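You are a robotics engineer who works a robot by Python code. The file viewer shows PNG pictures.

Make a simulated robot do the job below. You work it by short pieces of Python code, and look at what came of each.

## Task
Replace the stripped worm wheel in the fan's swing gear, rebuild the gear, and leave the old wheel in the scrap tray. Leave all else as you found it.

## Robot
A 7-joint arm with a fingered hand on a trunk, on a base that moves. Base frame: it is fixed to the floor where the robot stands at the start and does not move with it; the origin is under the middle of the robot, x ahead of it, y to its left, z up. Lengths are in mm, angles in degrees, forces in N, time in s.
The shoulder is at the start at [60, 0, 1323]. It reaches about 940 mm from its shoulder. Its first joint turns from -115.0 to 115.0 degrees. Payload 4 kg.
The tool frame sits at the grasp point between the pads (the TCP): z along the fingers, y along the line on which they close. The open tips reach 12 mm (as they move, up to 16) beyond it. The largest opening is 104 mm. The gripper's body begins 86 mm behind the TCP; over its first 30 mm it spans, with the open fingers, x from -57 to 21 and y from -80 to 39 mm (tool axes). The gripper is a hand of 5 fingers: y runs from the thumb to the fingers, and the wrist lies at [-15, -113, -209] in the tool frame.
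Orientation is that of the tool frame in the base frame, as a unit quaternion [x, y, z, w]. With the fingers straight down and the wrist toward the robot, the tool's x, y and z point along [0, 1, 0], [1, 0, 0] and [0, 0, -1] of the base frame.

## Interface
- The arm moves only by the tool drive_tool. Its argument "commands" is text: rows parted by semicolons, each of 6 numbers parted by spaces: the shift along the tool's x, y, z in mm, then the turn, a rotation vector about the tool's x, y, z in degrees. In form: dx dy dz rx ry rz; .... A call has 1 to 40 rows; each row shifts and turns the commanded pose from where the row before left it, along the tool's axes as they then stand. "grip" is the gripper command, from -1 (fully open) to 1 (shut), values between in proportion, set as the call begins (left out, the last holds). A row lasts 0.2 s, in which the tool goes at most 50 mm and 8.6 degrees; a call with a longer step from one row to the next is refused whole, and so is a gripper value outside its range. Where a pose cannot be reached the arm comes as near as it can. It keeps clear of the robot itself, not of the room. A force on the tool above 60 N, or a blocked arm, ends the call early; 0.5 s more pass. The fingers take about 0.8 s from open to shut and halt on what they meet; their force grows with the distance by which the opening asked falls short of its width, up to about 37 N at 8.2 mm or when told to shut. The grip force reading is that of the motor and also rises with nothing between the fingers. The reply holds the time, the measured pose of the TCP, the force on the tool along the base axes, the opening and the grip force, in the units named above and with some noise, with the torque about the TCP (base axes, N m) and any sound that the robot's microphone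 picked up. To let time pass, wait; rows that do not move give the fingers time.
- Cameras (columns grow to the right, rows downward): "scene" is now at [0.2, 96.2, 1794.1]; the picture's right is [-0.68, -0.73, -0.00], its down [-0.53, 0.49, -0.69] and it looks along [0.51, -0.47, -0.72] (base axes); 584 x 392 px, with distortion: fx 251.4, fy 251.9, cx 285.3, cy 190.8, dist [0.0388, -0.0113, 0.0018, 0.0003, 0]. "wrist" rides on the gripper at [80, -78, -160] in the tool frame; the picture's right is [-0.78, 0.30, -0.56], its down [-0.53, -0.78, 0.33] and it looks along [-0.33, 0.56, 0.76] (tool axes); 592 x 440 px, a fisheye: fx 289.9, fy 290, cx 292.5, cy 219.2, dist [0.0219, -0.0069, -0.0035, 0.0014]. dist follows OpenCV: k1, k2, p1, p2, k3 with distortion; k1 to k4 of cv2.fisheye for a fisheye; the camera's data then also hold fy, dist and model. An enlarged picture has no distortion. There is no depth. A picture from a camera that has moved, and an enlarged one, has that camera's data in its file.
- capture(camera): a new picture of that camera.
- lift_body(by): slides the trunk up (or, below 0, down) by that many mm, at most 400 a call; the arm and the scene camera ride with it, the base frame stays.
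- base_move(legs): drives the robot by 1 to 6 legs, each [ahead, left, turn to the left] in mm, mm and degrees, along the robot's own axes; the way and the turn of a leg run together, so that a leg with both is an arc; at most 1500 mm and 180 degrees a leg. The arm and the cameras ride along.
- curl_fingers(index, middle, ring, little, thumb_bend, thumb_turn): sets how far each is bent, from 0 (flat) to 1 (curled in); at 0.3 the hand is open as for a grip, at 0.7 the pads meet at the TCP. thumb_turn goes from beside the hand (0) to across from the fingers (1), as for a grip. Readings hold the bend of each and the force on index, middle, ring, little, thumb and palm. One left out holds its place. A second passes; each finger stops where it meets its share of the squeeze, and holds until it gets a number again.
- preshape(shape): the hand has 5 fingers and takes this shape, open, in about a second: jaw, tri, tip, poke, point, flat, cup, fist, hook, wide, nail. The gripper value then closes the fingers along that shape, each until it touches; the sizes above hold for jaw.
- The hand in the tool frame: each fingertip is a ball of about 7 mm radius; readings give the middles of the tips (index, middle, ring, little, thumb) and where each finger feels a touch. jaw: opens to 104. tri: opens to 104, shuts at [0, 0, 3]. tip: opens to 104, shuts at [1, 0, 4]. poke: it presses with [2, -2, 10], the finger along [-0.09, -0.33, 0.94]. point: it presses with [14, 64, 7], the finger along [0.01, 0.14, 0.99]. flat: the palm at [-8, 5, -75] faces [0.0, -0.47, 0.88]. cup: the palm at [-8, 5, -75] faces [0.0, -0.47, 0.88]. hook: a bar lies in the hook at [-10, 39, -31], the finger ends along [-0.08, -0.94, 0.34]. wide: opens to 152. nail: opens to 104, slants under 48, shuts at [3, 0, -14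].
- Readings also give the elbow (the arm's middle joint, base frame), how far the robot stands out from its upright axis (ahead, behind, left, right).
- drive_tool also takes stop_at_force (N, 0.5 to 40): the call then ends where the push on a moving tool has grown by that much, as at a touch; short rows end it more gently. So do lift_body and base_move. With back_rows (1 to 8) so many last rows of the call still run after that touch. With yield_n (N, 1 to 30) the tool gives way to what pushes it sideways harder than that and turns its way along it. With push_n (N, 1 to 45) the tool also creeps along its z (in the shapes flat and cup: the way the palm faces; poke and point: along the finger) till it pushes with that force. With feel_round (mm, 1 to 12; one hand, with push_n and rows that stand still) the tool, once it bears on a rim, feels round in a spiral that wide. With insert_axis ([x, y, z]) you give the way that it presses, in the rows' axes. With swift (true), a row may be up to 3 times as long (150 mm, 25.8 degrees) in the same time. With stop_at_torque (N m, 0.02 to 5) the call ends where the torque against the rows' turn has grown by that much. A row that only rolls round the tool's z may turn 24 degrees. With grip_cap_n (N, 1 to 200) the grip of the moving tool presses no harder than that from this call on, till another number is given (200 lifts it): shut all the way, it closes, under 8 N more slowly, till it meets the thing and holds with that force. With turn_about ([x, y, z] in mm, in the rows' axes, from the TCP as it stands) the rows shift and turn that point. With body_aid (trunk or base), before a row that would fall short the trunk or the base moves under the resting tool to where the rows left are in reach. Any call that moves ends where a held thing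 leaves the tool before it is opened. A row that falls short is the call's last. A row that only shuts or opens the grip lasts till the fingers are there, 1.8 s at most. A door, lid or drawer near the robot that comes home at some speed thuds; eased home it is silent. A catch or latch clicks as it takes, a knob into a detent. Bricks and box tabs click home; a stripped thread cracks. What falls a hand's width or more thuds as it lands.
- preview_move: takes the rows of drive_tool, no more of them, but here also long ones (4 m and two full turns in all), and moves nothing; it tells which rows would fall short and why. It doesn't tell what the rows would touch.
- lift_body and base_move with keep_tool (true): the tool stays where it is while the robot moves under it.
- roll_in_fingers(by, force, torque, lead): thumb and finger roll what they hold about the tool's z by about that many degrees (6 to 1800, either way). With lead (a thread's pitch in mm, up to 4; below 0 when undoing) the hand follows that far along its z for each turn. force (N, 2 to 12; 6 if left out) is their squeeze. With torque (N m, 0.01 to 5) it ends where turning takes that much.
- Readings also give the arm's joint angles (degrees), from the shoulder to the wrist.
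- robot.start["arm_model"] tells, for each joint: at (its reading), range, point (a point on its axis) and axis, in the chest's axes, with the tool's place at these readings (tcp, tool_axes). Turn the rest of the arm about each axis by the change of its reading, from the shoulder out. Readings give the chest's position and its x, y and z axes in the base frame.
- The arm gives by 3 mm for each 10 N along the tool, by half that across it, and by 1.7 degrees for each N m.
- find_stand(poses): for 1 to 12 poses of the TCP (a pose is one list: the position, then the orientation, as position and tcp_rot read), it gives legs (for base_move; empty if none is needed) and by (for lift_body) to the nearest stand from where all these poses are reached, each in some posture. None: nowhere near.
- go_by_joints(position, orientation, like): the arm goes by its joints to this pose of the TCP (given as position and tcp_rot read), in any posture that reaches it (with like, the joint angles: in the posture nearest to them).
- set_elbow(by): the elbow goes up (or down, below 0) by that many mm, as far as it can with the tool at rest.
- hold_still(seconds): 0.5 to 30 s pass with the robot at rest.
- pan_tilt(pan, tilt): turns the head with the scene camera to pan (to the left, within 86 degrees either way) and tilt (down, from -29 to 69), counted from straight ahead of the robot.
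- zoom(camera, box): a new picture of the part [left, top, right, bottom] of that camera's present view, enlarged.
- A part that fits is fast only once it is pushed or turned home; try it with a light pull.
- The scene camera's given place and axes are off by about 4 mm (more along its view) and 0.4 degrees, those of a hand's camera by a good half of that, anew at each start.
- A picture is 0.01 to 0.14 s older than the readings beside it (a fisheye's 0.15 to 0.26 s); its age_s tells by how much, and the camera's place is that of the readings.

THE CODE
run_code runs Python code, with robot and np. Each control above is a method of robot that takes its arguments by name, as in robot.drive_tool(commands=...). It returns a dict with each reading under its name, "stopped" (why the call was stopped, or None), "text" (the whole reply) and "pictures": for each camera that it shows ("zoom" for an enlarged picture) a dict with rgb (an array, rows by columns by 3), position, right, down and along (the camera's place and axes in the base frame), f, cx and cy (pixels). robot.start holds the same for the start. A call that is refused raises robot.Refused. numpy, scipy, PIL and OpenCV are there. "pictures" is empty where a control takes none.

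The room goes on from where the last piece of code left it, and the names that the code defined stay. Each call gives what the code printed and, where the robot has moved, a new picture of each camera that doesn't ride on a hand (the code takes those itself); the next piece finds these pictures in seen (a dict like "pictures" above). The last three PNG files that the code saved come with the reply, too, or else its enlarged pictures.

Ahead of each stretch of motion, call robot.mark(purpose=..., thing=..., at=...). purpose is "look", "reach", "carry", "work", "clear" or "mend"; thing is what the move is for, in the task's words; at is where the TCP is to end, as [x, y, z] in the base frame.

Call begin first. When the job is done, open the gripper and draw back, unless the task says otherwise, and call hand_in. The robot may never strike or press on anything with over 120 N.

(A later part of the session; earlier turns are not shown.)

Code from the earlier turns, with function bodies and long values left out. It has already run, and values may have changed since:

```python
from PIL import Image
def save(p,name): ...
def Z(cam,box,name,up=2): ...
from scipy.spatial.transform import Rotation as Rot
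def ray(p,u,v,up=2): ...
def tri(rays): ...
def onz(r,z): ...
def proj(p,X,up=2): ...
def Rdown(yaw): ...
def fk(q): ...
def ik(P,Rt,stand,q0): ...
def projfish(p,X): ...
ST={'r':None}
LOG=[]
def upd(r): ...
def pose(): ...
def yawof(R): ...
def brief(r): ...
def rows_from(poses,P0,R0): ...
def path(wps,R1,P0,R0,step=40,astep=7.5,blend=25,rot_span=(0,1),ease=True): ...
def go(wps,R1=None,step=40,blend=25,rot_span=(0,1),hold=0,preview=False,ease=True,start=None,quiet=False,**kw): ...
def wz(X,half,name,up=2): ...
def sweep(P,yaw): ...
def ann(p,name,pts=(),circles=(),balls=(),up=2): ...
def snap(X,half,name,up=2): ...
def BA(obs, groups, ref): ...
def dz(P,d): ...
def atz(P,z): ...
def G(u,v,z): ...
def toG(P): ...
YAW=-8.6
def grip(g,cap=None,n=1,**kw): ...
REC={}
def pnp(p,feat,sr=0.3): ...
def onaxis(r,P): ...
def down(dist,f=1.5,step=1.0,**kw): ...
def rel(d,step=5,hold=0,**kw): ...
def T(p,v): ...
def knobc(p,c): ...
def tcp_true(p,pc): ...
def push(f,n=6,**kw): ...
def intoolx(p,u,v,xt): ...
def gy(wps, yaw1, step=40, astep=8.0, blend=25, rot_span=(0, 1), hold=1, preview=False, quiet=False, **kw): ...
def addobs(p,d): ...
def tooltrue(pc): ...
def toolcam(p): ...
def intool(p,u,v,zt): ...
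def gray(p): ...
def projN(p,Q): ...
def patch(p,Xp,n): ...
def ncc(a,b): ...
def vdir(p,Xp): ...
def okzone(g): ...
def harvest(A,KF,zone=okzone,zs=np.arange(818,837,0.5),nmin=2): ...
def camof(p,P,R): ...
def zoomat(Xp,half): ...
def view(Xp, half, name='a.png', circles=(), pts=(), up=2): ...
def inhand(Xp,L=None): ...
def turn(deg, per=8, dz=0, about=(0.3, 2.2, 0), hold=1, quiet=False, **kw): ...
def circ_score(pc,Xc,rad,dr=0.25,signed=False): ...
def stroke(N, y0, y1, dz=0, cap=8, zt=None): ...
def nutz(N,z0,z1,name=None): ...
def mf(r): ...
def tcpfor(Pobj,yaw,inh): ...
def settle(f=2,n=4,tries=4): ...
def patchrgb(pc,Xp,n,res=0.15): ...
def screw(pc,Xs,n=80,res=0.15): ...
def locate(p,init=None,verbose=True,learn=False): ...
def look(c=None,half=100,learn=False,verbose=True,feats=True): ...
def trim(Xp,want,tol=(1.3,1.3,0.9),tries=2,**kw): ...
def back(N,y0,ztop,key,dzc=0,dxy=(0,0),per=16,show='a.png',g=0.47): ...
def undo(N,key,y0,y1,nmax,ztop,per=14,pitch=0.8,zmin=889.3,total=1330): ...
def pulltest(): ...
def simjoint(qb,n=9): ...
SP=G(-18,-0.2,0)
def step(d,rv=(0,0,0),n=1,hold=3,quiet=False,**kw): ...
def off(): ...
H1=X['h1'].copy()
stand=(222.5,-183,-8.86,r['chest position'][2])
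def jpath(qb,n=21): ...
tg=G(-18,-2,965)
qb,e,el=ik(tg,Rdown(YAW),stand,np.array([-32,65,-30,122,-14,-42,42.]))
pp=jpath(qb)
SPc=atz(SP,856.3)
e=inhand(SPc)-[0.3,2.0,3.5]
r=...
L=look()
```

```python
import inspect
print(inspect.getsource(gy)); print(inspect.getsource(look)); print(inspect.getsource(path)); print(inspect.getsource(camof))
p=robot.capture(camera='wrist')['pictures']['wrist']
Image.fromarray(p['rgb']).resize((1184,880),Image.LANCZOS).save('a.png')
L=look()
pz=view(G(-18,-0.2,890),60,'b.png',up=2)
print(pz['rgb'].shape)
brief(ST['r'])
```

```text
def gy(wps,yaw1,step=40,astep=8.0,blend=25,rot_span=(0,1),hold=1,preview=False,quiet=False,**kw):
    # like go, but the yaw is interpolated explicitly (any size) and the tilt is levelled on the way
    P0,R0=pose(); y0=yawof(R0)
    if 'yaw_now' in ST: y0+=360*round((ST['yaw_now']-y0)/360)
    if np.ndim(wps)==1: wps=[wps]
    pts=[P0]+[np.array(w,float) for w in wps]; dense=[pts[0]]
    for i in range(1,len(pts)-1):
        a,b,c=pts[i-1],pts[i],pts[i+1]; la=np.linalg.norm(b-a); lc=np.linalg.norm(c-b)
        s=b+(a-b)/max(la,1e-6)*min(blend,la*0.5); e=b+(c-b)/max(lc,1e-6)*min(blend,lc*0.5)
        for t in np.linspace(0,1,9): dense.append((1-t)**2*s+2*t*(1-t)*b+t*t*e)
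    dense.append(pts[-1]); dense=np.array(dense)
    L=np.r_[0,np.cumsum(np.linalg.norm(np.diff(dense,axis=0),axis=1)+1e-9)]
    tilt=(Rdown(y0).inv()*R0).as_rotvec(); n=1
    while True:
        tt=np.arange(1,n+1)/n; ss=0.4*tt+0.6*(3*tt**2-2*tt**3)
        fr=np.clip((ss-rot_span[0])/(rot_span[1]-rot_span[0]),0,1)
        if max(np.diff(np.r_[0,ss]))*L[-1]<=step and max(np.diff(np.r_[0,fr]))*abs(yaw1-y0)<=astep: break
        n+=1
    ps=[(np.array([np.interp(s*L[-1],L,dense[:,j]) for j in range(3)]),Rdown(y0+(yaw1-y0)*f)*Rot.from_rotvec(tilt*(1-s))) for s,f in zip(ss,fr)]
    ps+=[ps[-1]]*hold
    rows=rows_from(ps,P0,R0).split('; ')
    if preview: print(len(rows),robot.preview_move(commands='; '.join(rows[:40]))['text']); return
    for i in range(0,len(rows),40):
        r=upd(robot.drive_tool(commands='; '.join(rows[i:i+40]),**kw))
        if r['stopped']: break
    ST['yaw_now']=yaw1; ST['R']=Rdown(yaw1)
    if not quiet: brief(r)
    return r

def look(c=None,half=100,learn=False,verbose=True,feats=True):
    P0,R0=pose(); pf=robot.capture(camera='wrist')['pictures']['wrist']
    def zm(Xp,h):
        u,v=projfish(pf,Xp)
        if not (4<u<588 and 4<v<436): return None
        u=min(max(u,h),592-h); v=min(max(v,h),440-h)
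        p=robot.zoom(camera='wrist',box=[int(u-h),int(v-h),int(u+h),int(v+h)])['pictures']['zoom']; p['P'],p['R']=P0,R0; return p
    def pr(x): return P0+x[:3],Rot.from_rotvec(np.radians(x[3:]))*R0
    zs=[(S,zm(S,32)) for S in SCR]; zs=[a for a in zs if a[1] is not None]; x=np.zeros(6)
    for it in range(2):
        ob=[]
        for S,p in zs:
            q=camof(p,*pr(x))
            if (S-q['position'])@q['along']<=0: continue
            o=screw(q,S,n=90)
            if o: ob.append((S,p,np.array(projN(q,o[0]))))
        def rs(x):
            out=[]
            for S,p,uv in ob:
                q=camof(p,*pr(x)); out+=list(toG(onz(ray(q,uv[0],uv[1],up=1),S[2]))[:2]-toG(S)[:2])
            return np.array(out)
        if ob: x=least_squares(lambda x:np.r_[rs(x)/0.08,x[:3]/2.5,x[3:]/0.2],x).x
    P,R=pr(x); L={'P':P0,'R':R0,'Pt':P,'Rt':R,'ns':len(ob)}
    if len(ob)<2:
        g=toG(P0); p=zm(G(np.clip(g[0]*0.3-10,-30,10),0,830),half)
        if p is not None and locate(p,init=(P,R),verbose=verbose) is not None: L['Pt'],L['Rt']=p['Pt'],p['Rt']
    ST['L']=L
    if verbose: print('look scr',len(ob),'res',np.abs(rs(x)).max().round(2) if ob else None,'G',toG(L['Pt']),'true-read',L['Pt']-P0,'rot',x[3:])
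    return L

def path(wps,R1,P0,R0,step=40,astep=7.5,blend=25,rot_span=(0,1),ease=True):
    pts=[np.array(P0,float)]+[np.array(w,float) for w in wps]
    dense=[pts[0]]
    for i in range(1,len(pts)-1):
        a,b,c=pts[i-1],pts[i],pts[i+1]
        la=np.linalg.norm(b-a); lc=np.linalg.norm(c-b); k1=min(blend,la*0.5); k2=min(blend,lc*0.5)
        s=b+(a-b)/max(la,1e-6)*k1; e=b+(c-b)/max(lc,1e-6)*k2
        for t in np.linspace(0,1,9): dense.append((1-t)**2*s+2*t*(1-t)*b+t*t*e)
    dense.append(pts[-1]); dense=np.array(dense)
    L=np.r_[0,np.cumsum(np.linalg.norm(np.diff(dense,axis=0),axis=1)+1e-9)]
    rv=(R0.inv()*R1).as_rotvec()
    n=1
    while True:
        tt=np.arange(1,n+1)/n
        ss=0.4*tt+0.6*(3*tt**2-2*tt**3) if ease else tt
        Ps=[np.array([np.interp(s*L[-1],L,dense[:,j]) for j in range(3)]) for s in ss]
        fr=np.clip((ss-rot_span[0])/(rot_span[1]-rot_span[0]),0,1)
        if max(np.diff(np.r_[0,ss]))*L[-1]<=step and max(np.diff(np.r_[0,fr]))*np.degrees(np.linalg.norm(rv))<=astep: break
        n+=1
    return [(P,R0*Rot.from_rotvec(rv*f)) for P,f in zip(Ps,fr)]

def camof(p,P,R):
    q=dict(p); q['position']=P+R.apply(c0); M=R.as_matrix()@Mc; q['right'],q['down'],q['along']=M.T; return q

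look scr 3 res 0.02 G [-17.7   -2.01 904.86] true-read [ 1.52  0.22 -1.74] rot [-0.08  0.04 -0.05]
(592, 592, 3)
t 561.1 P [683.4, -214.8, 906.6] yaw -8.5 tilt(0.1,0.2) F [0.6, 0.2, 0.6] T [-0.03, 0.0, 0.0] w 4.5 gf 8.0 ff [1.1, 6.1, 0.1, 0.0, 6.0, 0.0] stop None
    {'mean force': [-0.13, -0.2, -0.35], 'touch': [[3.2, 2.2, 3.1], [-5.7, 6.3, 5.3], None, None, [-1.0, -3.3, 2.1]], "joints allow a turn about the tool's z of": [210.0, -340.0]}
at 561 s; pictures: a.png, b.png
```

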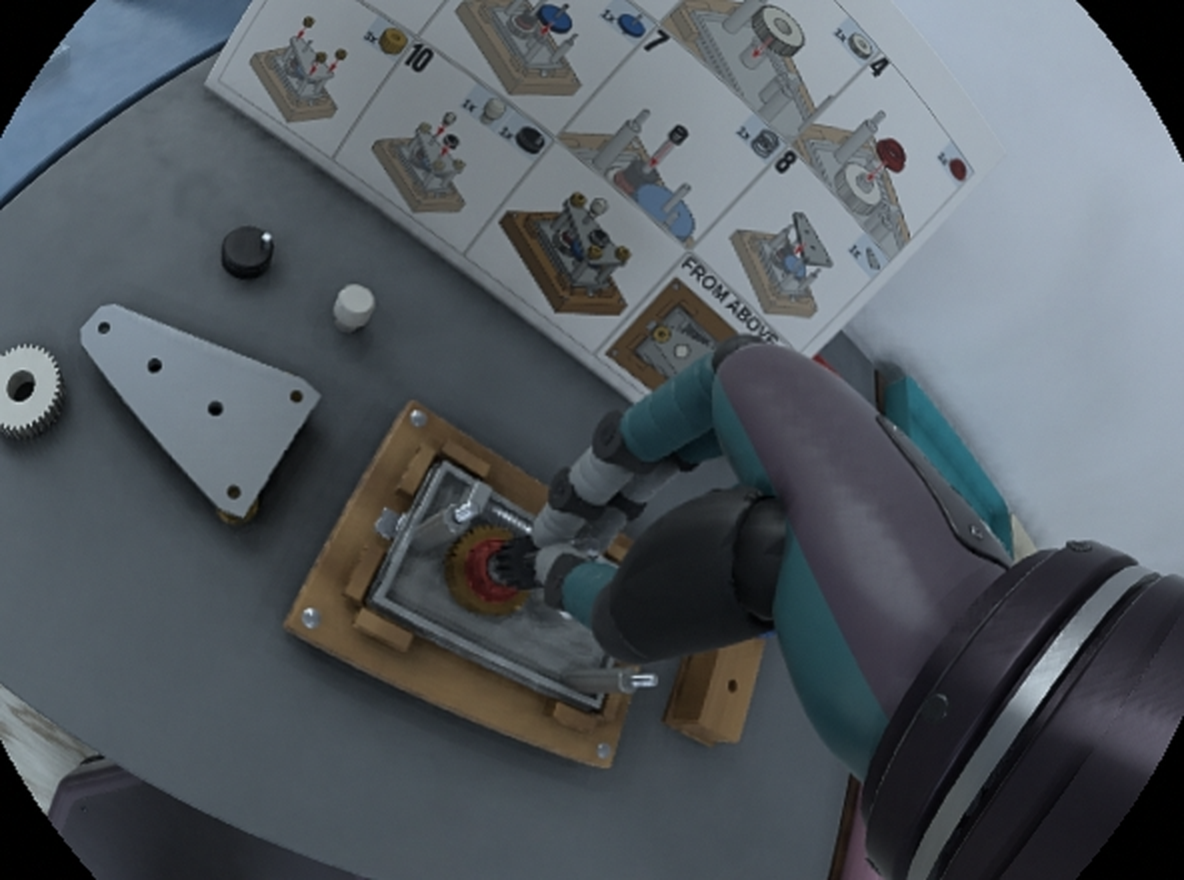

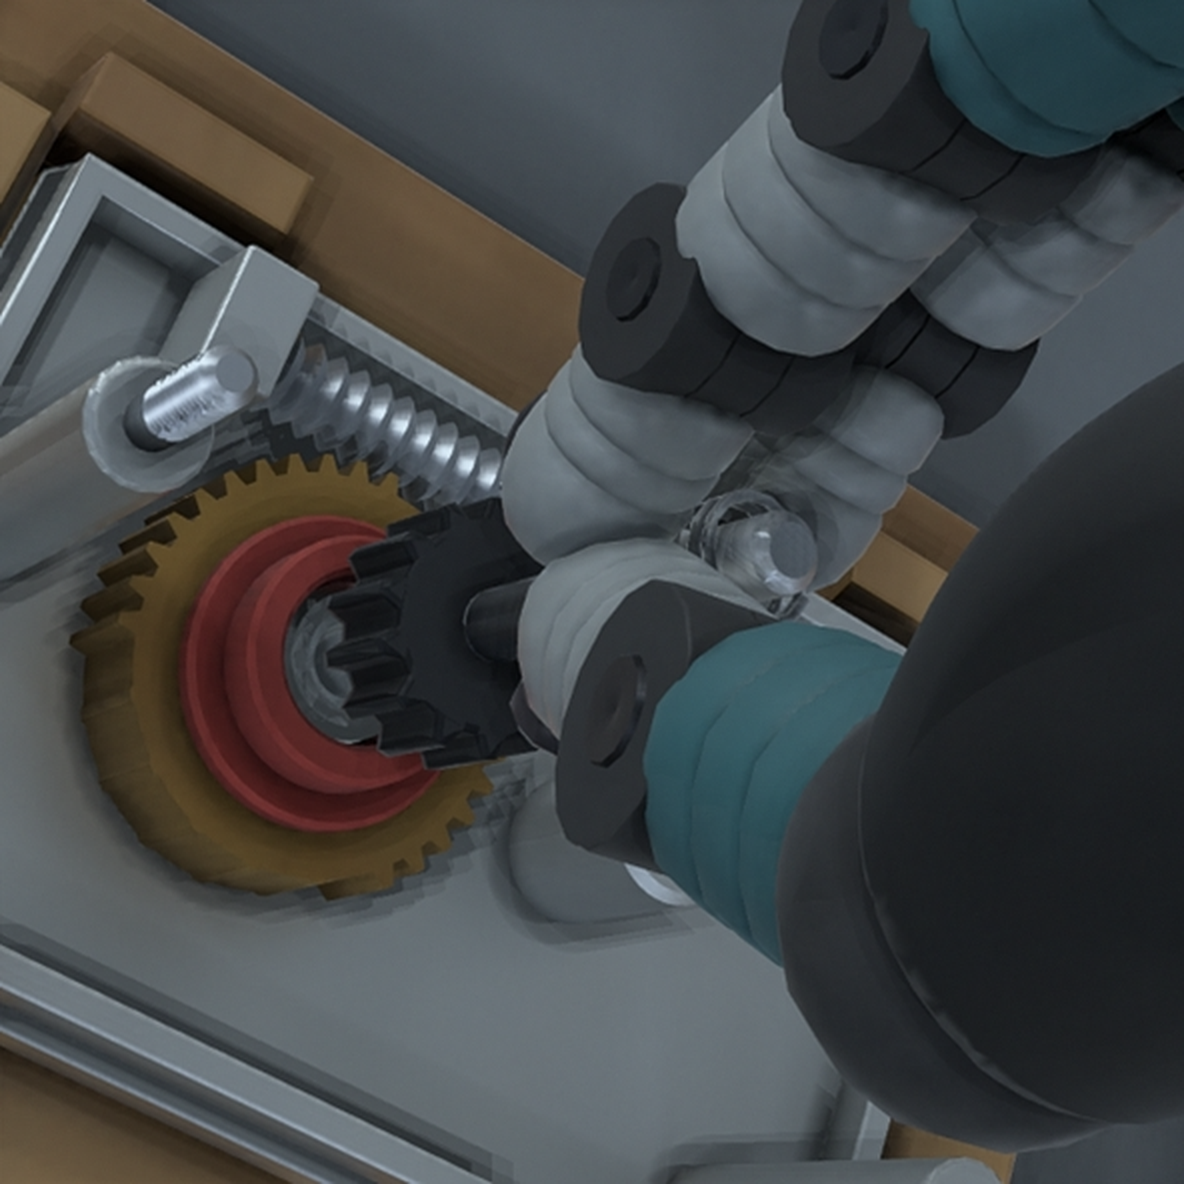

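```python
pz=view(G(-18,-0.2,900),35,'b.png',up=2)
ps=robot.capture(camera='scene')['pictures']['scene']
Image.fromarray(ps['rgb']).resize((1168,784),Image.LANCZOS).save('a.png')
print({k:v for k,v in ps.items() if k!='rgb'})
print(proj(ps,G(-18,0,890),1))
u,v=proj(ps,G(-18,0,890),1)
psz=Z('scene',[int(u-25),int(v-25),int(u+25),int(v+25)],'c.png',up=2)
```

```text
{'position': array([ 252.7,  -40.5, 1776.6]), 'right': array([-0.29, -0.96,  0.  ]), 'down': array([-0.83,  0.25, -0.5 ]), 'along': array([ 0.48, -0.15, -0.87]), 'f': 251.4, 'cx': 285.3, 'cy': 190.8, 'fy': 251.9, 'dist': array([ 0.04, -0.01,  0.  ,  0.  ,  0.  ]), 'model': 'radial', 'age_s': 0.038}
[295.15 200.83]
at 561 s; pictures: b.png, a.png, c.png
```

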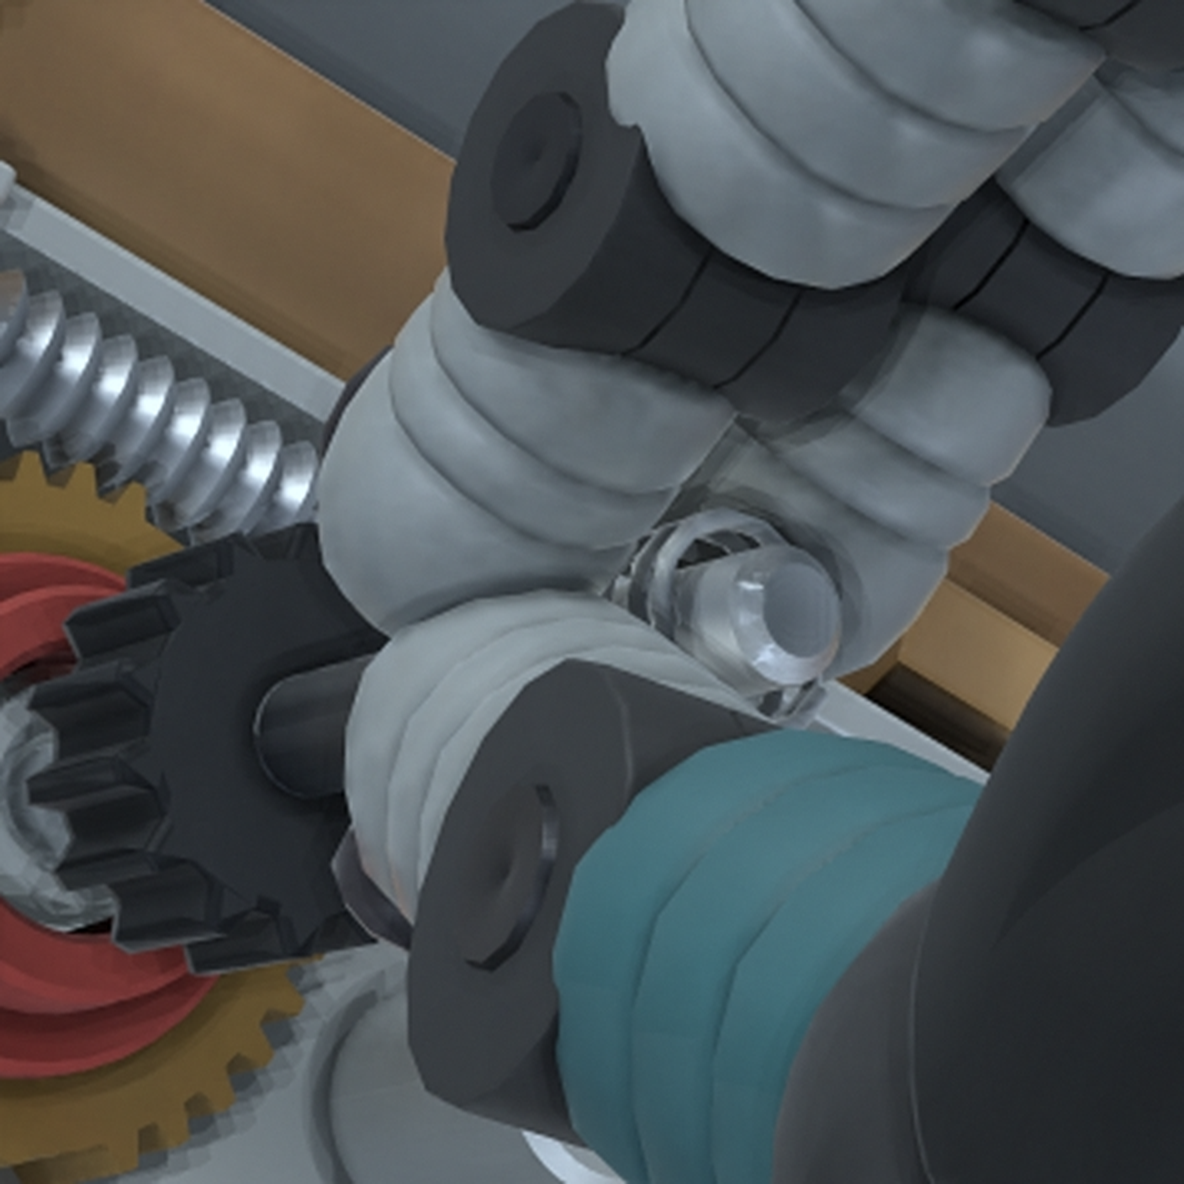

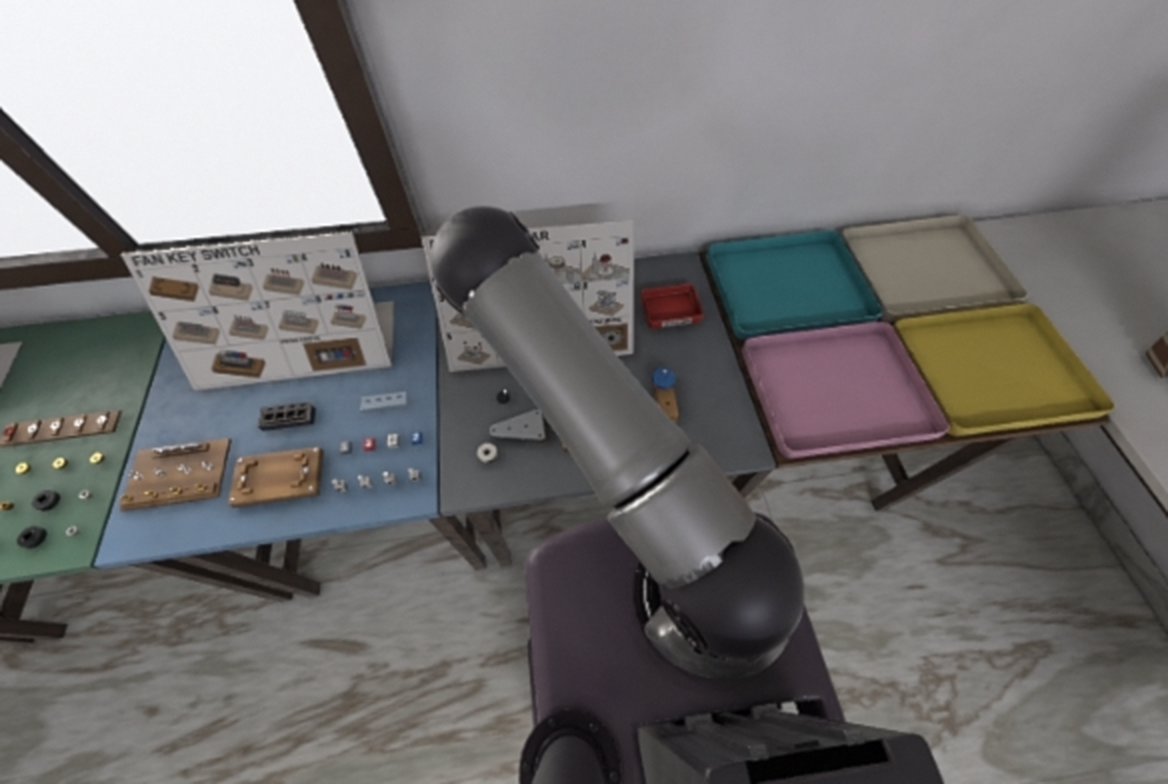

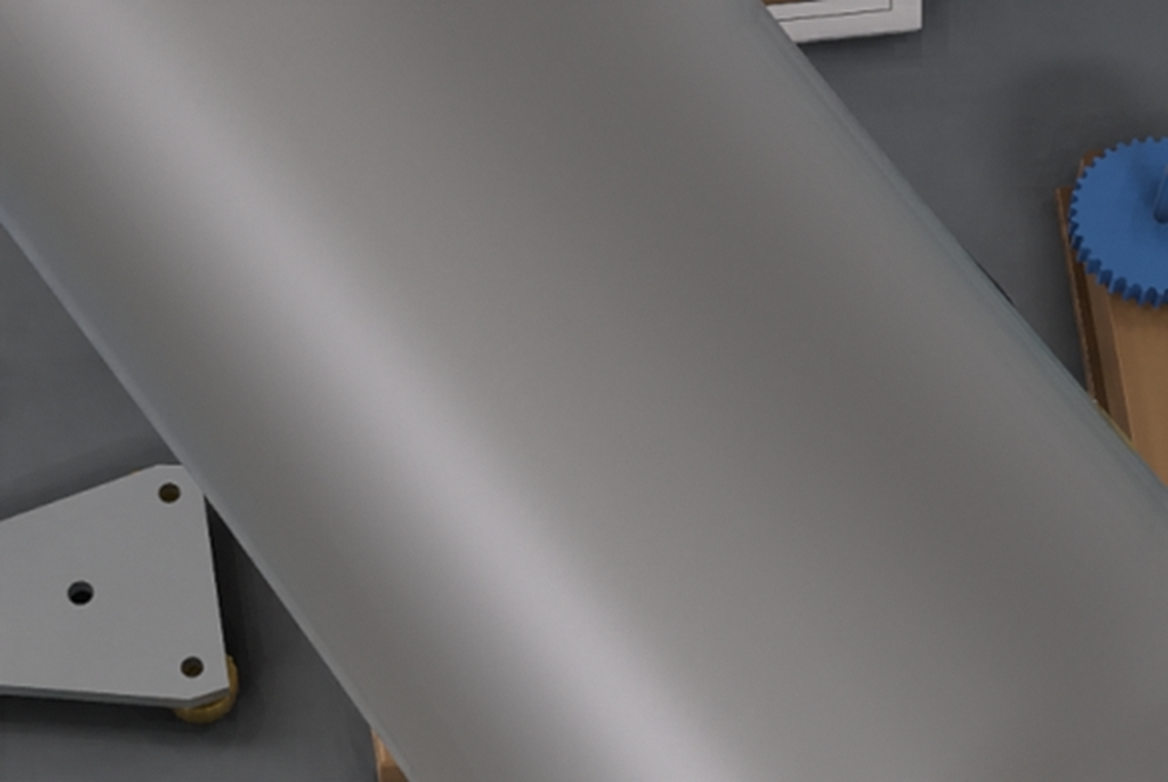

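```python
c=pz['c']
for nm,uv in [('top',(800,610)),('pin',(312,730))]:
    for z in range(870,925,5):
        Xp=onz(ray(c,*uv),z); print(nm,z,toG(Xp).round(1),inhand(Xp).round(1))
pz=view(G(-18,-0.2,885),30,'b.png',up=2)
```

```text
top 870 [  8.  20. 870.] [-25.8  22.   34.8]
top 875 [  5.3  17.5 875. ] [-23.1  19.5  29.8]
top 880 [  2.5  14.9 880. ] [-20.3  16.9  24.8]
top 885 [ -0.2  12.4 885. ] [-17.6  14.4  19.8]
top 890 [ -2.9   9.8 890. ] [-14.8  11.9  14.8]
top 895 [ -5.7   7.3 895. ] [-12.1   9.3   9.8]
top 900 [ -8.4   4.8 900. ] [-9.3  6.8  4.8]
top 905 [-11.1   2.2 905. ] [-6.6  4.2 -0.2]
top 910 [-13.9  -0.3 910. ] [-3.8  1.7 -5.1]
top 915 [-16.6  -2.8 915. ] [ -1.1  -0.8 -10.1]
top 920 [-19.3  -5.4 920. ] [  1.7  -3.4 -15.1]
pin 870 [-16.2   0.3 870. ] [-1.6  2.3 34.9]
pin 875 [-18.3  -1.8 875. ] [ 0.5  0.2 29.9]
pin 880 [-20.4  -3.8 880. ] [ 2.7 -1.8 24.9]
pin 885 [-22.6  -5.8 885. ] [ 4.8 -3.8 19.9]
pin 890 [-24.7  -7.9 890. ] [ 6.9 -5.9 14.9]
pin 895 [-26.8  -9.9 895. ] [ 9.1 -7.9  9.9]
pin 900 [-28.9 -11.9 900. ] [11.2 -9.9  4.9]
pin 905 [-31. -14. 905.] [ 13.3 -12.   -0.1]
pin 910 [-33.1 -16.  910. ] [ 15.5 -14.   -5.1]
pin 915 [-35.3 -18.  915. ] [ 17.6 -16.  -10.1]
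pin 920 [-37.4 -20.  920. ] [ 19.7 -18.  -15.1]
at 561 s; pictures: b.png
```

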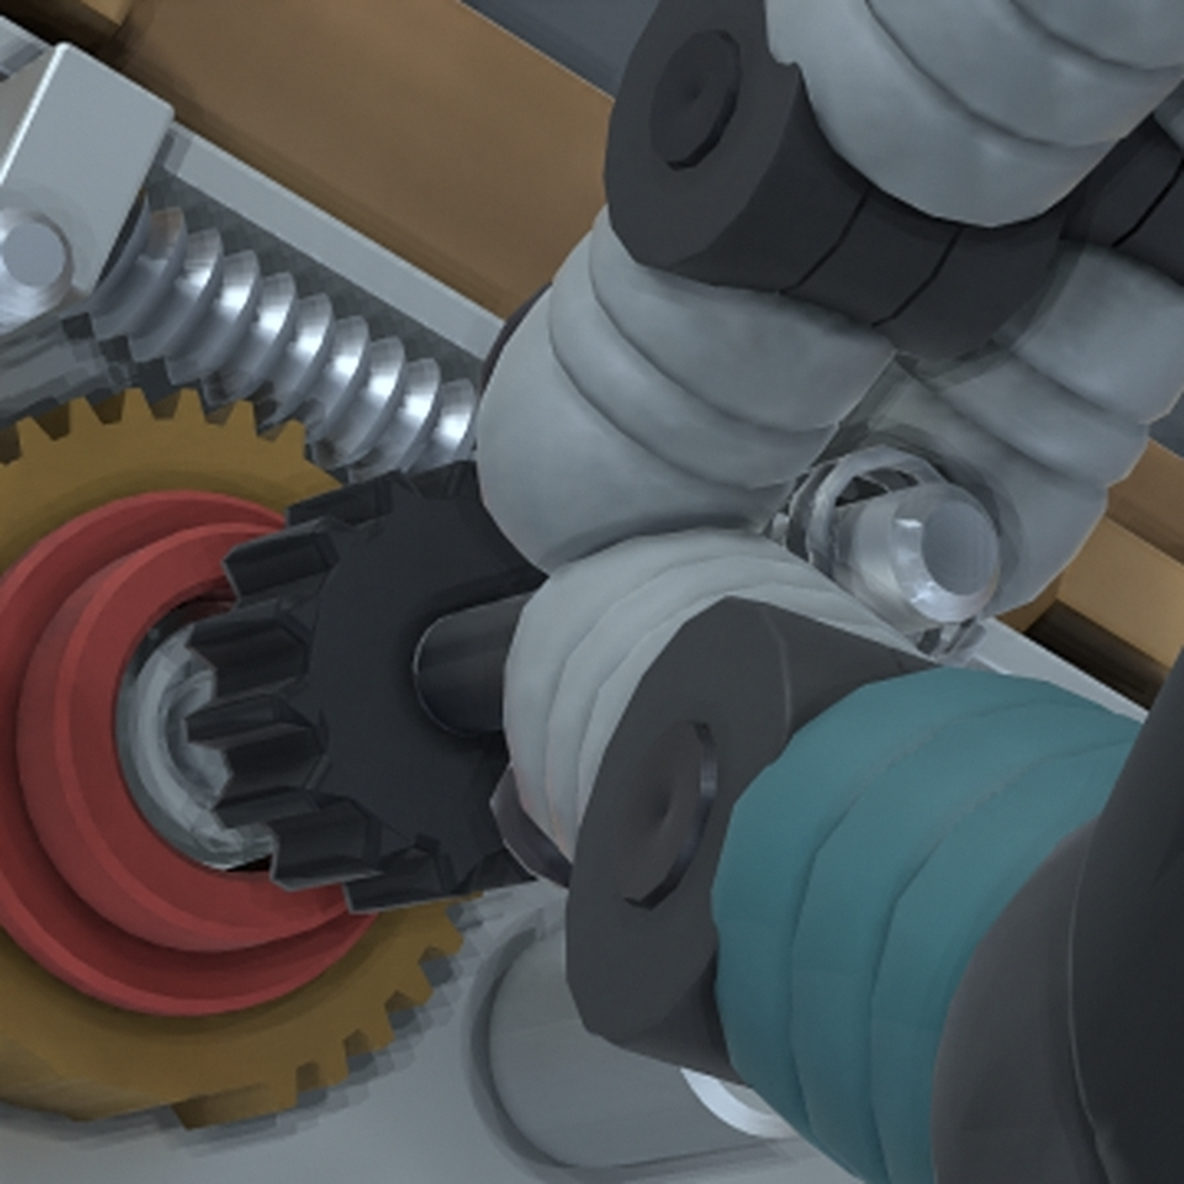

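```python
SP=G(-18,-0.2)
pz=view(atz(SP,850),16,'b.png',up=2)
ann(pz['c'],'a.png',circles=[(atz(SP,849),7),(atz(SP,849),3.2),(atz(SP,849.5),11),(G(-17,-0.5,872),3),(G(-17,-0.5,872),10.3),(G(-17.6,-0.4,862.5),10.3)],up=2)
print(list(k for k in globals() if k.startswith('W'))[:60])
```

```text
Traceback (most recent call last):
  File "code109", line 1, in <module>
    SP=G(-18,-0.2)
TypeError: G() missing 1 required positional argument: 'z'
at 561 s; pictures: none, as the robot has not moved
```

```python
print(toG(SP))
SP=G(-18,-0.2,850)
pz=view(atz(SP,852),20,'b.png',up=2)
ann(pz['c'],'a.png',circles=[(atz(SP,849),7),(atz(SP,849),3.2),(atz(SP,849.5),11),(G(-17,-0.5,872),3),(G(-17,-0.5,872),10.3),(G(-17.6,-0.4,862.5),10.3)],up=2)
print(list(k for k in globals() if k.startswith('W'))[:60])
```

```text
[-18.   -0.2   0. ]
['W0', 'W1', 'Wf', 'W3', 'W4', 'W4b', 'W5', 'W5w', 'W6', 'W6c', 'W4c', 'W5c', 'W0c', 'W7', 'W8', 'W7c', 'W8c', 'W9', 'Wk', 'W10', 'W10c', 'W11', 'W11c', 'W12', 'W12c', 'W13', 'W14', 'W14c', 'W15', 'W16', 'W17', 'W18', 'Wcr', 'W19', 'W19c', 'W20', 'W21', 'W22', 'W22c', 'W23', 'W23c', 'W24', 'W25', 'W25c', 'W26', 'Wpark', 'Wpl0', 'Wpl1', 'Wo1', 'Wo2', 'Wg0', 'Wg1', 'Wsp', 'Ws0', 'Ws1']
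at 561 s; pictures: b.png, a.png
```

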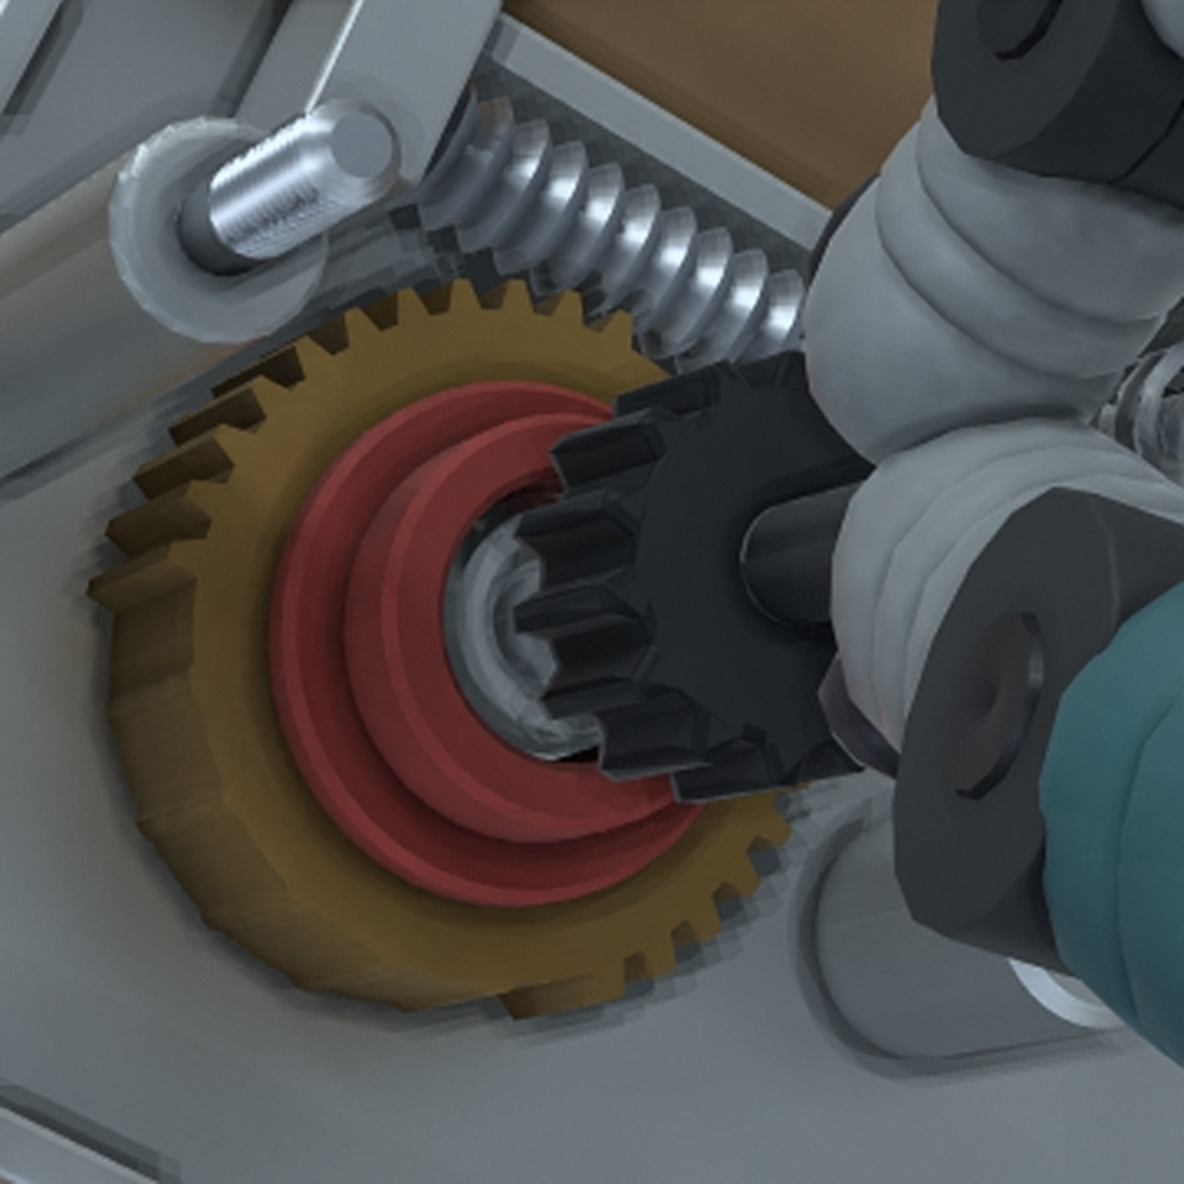

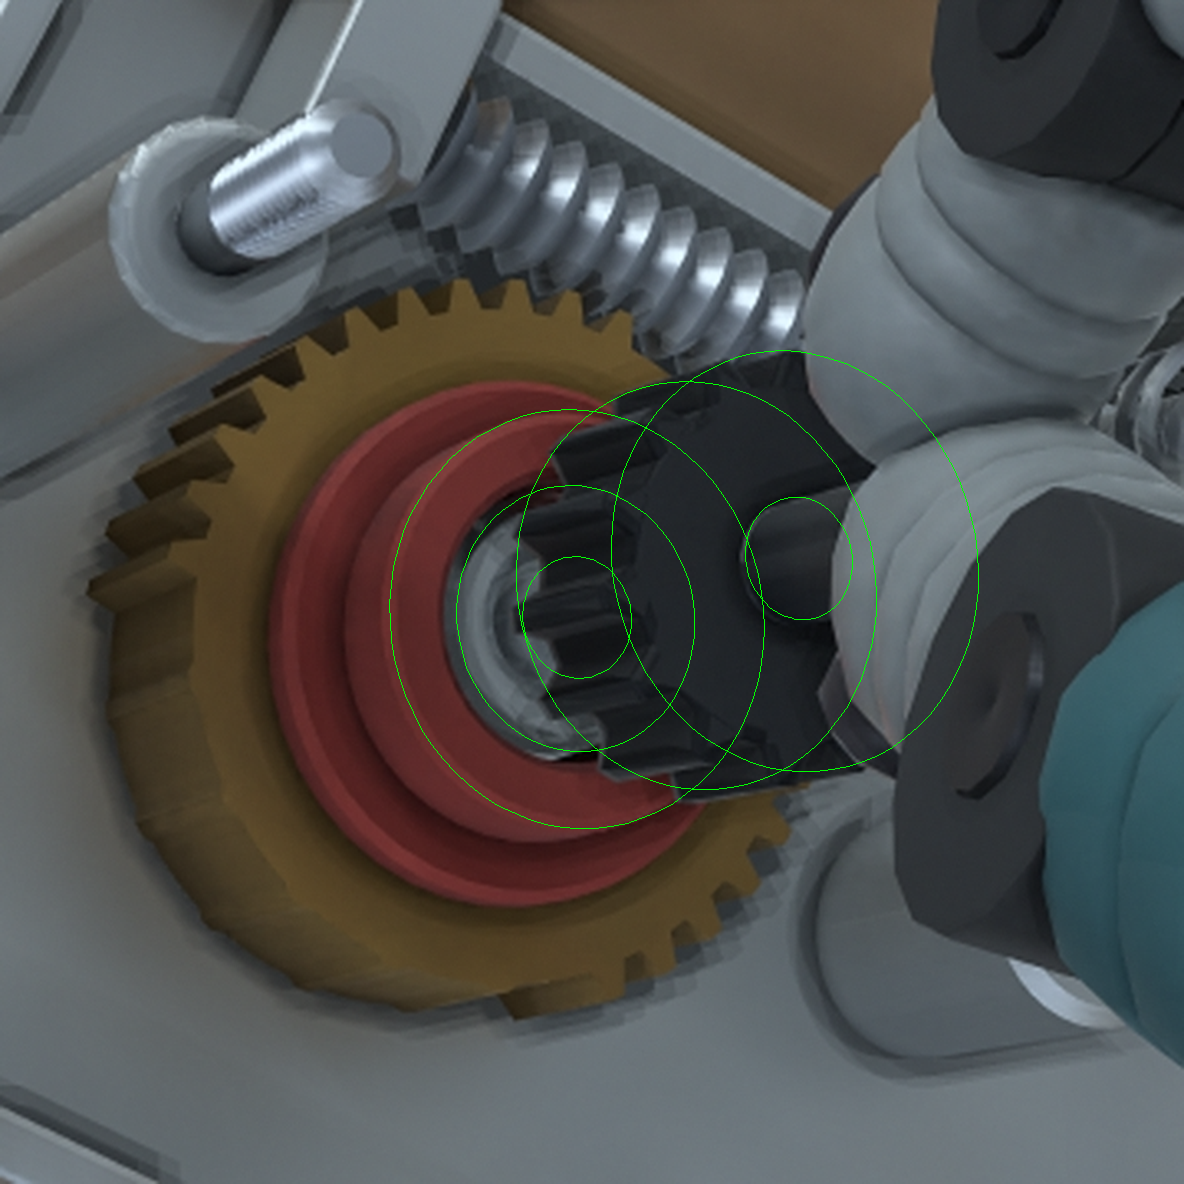

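```python
robot.mark(purpose='mend',thing='spindle with spring',at=list(np.array(ST['r']['position'])+[0,2.7,-36]))
# tool x=-u, y=+v, z=down
rows=['0.15 0 2 0 0 0']*2+['0.55 0 2 0 0 0']*4+['0 0 0 0 0 0']*3
r=upd(robot.drive_tool(commands='; '.join(rows),stop_at_force=3)); brief(r)
L=look(); pz=view(G(-18,-0.2,875),30,'b.png',up=2,circles=[(atz(SP,860.5),3),(atz(SP,899.6),3)])
```

```text
t 563.6 P [684.9, -211.6, 894.3] yaw -8.5 tilt(0.1,0.2) F [0.2, 0.4, 0.1] T [0.0, 0.01, -0.01] w 1.8 gf 8.2 ff [0.5, 6.3, 0.0, 0.1, 6.2, 0.0] stop None
    {'mean force': [0.18, 0.06, 0.29], 'touch': [[2.2, 1.4, 4.0], [-6.9, 5.1, 4.6], None, None, [-1.6, -3.7, 2.3]], "joints allow a turn about the tool's z of": [210.0, -340.0]}
look scr 3 res 0.02 G [-20.07  -2.01 893.58] true-read [ 0.37 -0.64 -0.72] rot [-0.07  0.05 -0.06]
at 564 s; pictures: scene, b.png
```

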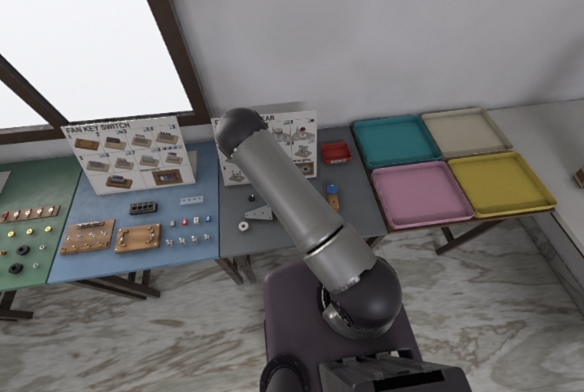

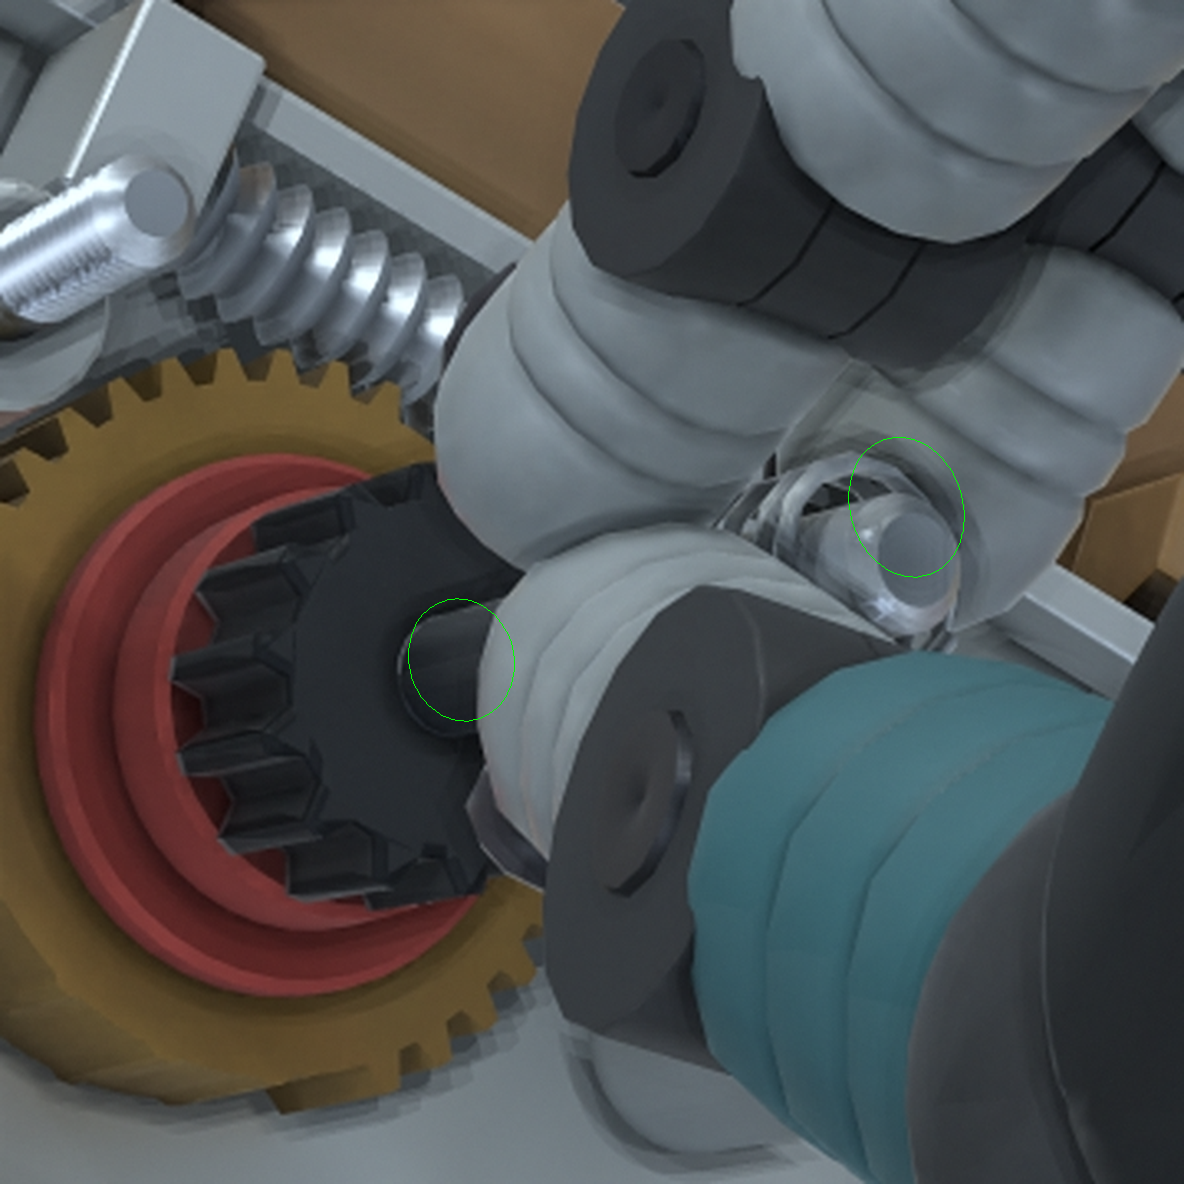

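```python
rows=['-0.1 0.4 3 0 0 0']*3+['0 0 3.5 0 0 0']*4+['0 0 0 0 0 0']*3
r=upd(robot.drive_tool(commands='; '.join(rows),stop_at_force=2.5)); brief(r)
L=look(); pz=view(G(-18,-0.2,875),30,'b.png',up=2,circles=[(atz(SP,860.5),3),(atz(SP,899.6),3)])
```

```text
t 565.8 P [685.3, -212.2, 872.2] yaw -8.5 tilt(0.2,0.3) F [1.4, -0.2, 1.4] T [-0.03, -0.02, 0.02] w 2.2 gf 8.5 ff [0.8, 7.6, 0.0, 0.0, 5.9, 0.0] stop None
    {'mean force': [0.81, 0.39, 0.89], 'touch': [[2.1, 0.1, 3.2], [-6.8, 3.8, 5.3], None, None, [-0.1, -5.4, 1.7]], "joints allow a turn about the tool's z of": [210.0, -340.0]}
look scr 3 res 0.02 G [-19.8   -0.43 871.09] true-read [ 1.49 -0.53 -1.11] rot [-0.12  0.08 -0.08]
at 566 s; pictures: scene, b.png
```

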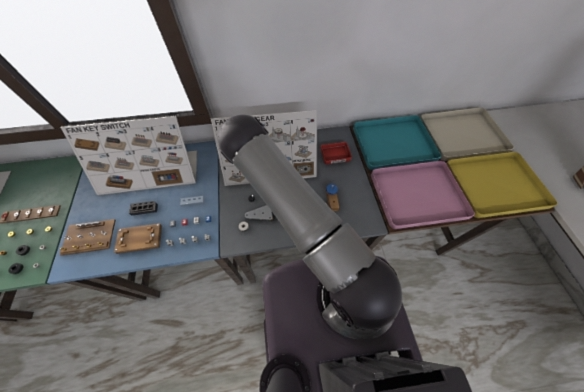

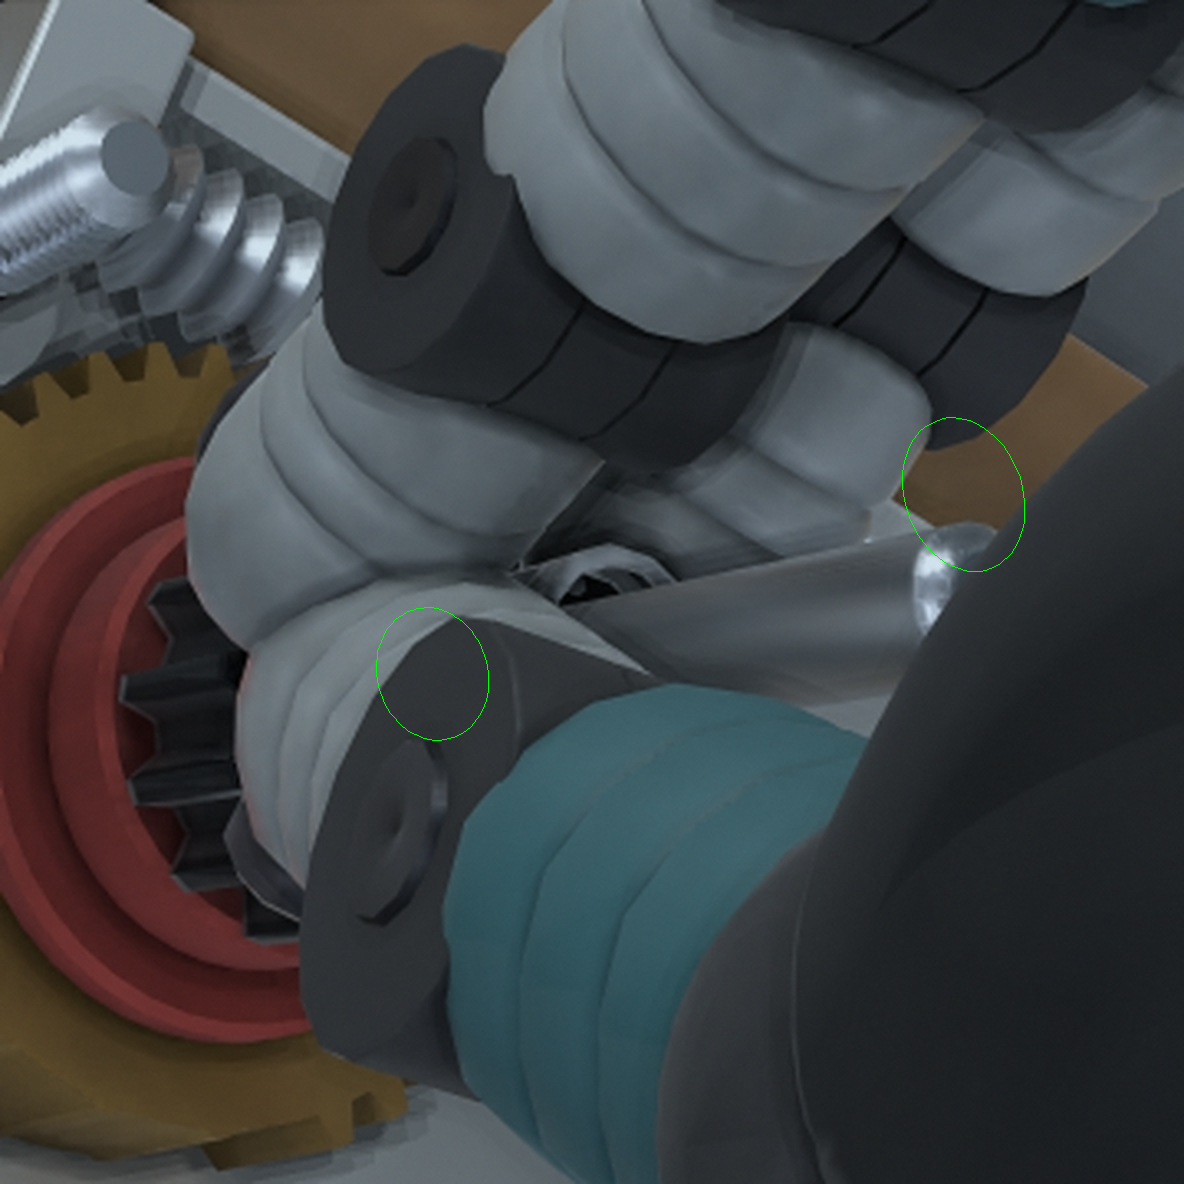

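```python
for r in LOG[-9:]:
    print(r['t'],r['position'],r['width'],r['finger forces'],r.get('touch'),r.get('mean force'),r['contact_force'],np.array(r['fingertips'])[[0,1,4]].tolist())
r=upd(robot.drive_tool(commands='0 0 0 0 0 0',grip=0.3)); brief(r)
L=look(); pz=view(G(-18,-0.2,868),30,'b.png',up=2,circles=[(atz(SP,860.5),10.3),(atz(SP,899.6),3)])
```

```text
551.7 [686.3, -211.9, 915.2] 36.3 [0.0, 0.0, 0.0, 0.0, 0.0, 0.0] None [0.24, -0.29, -0.23] [-0.6, 1.2, 0.3] [[9.6, 24.1, 4.0], [-8.4, 24.4, 3.6], [0.3, -24.9, 3.2]]
552.6 [683.2, -215.0, 903.2] 36.7 [0.0, 0.0, 0.0, 0.1, 0.0, 0.0] None None [0.6, 0.4, -0.7] [[9.1, 24.9, 4.0], [-8.4, 24.4, 3.6], [-0.4, -25.7, 3.5]]
553.8 [682.8, -217.2, 869.6] 36.7 [0.0, 0.0, 0.1, 0.0, 0.1, 0.0] None [0.47, -0.25, -0.15] [0.6, -0.2, -0.1] [[9.1, 24.9, 4.0], [-8.4, 24.4, 3.6], [-0.4, -25.7, 3.5]]
554.9 [684.3, -216.0, 860.6] 36.7 [0.1, 0.1, 0.0, 0.0, 0.0, 0.0] None [0.04, 0.06, 0.05] [0.1, 0.4, 0.4] [[9.1, 24.9, 4.0], [-8.4, 24.4, 3.6], [-0.4, -25.7, 3.5]]
556.9 [685.9, -215.6, 860.4] 14.1 [3.9, 5.2, 0.0, 0.0, 5.2, 0.0] [[5.6, 7.7, 3.9], [-5.1, 9.3, 5.5], None, None, [-0.7, -8.6, 2.1]] [1.4, -0.4, 0.37] [2.5, 0.1, 0.3] [[9.1, 11.6, 3.7], [-8.2, 13.9, 4.0], [0.3, -14.7, 2.1]]
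558.6 [685.1, -213.4, 870.2] 9.5 [1.6, 4.3, 0.0, 0.0, 2.6, 0.0] [[4.2, 6.9, 10.2], [-4.0, 10.5, 11.3], None, None, [-1.0, -4.3, 1.2]] None [2.4, 0.2, -1.6] [[7.7, 6.3, 3.3], [-8.7, 12.8, 5.6], [0.0, -8.4, 0.4]]
561.1 [683.4, -214.8, 906.6] 4.5 [1.1, 6.1, 0.1, 0.0, 6.0, 0.0] [[3.2, 2.2, 3.1], [-5.7, 6.3, 5.3], None, None, [-1.0, -3.3, 2.1]] [-0.13, -0.2, -0.35] [0.6, 0.2, 0.6] [[8.0, 2.3, 1.8], [-7.7, 9.7, 4.4], [2.2, -7.8, 1.3]]
563.6 [684.9, -211.6, 894.3] 1.8 [0.5, 6.3, 0.0, 0.1, 6.2, 0.0] [[2.2, 1.4, 4.0], [-6.9, 5.1, 4.6], None, None, [-1.6, -3.7, 2.3]] [0.18, 0.06, 0.29] [0.2, 0.4, 0.1] [[8.5, 1.6, 3.3], [-9.0, 9.0, 4.3], [1.5, -8.2, 1.8]]
565.8 [685.3, -212.2, 872.2] 2.2 [0.8, 7.6, 0.0, 0.0, 5.9, 0.0] [[2.1, 0.1, 3.2], [-6.8, 3.8, 5.3], None, None, [-0.1, -5.4, 1.7]] [0.81, 0.39, 0.89] [1.4, -0.2, 1.4] [[8.1, 1.3, 3.9], [-8.4, 7.7, 4.6], [1.9, -7.3, 2.2]]
t 567.3 P [685.0, -212.1, 871.7] yaw -8.5 tilt(0.1,0.2) F [-0.4, 0.6, -0.1] T [0.0, 0.01, 0.01] w 36.1 gf 0.1 ff [0.0, 0.1, 0.1, 0.1, 0.0, 0.0] stop None
    {'mean force': [0.53, 0.13, 0.75], "joints allow a turn about the tool's z of": [210.0, -340.0]}
look scr 3 res 0.03 G [-19.93  -0.82 870.42] true-read [ 1.43 -0.45 -1.28] rot [-0.11  0.04 -0.08]
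at 567 s; pictures: scene, b.png
```

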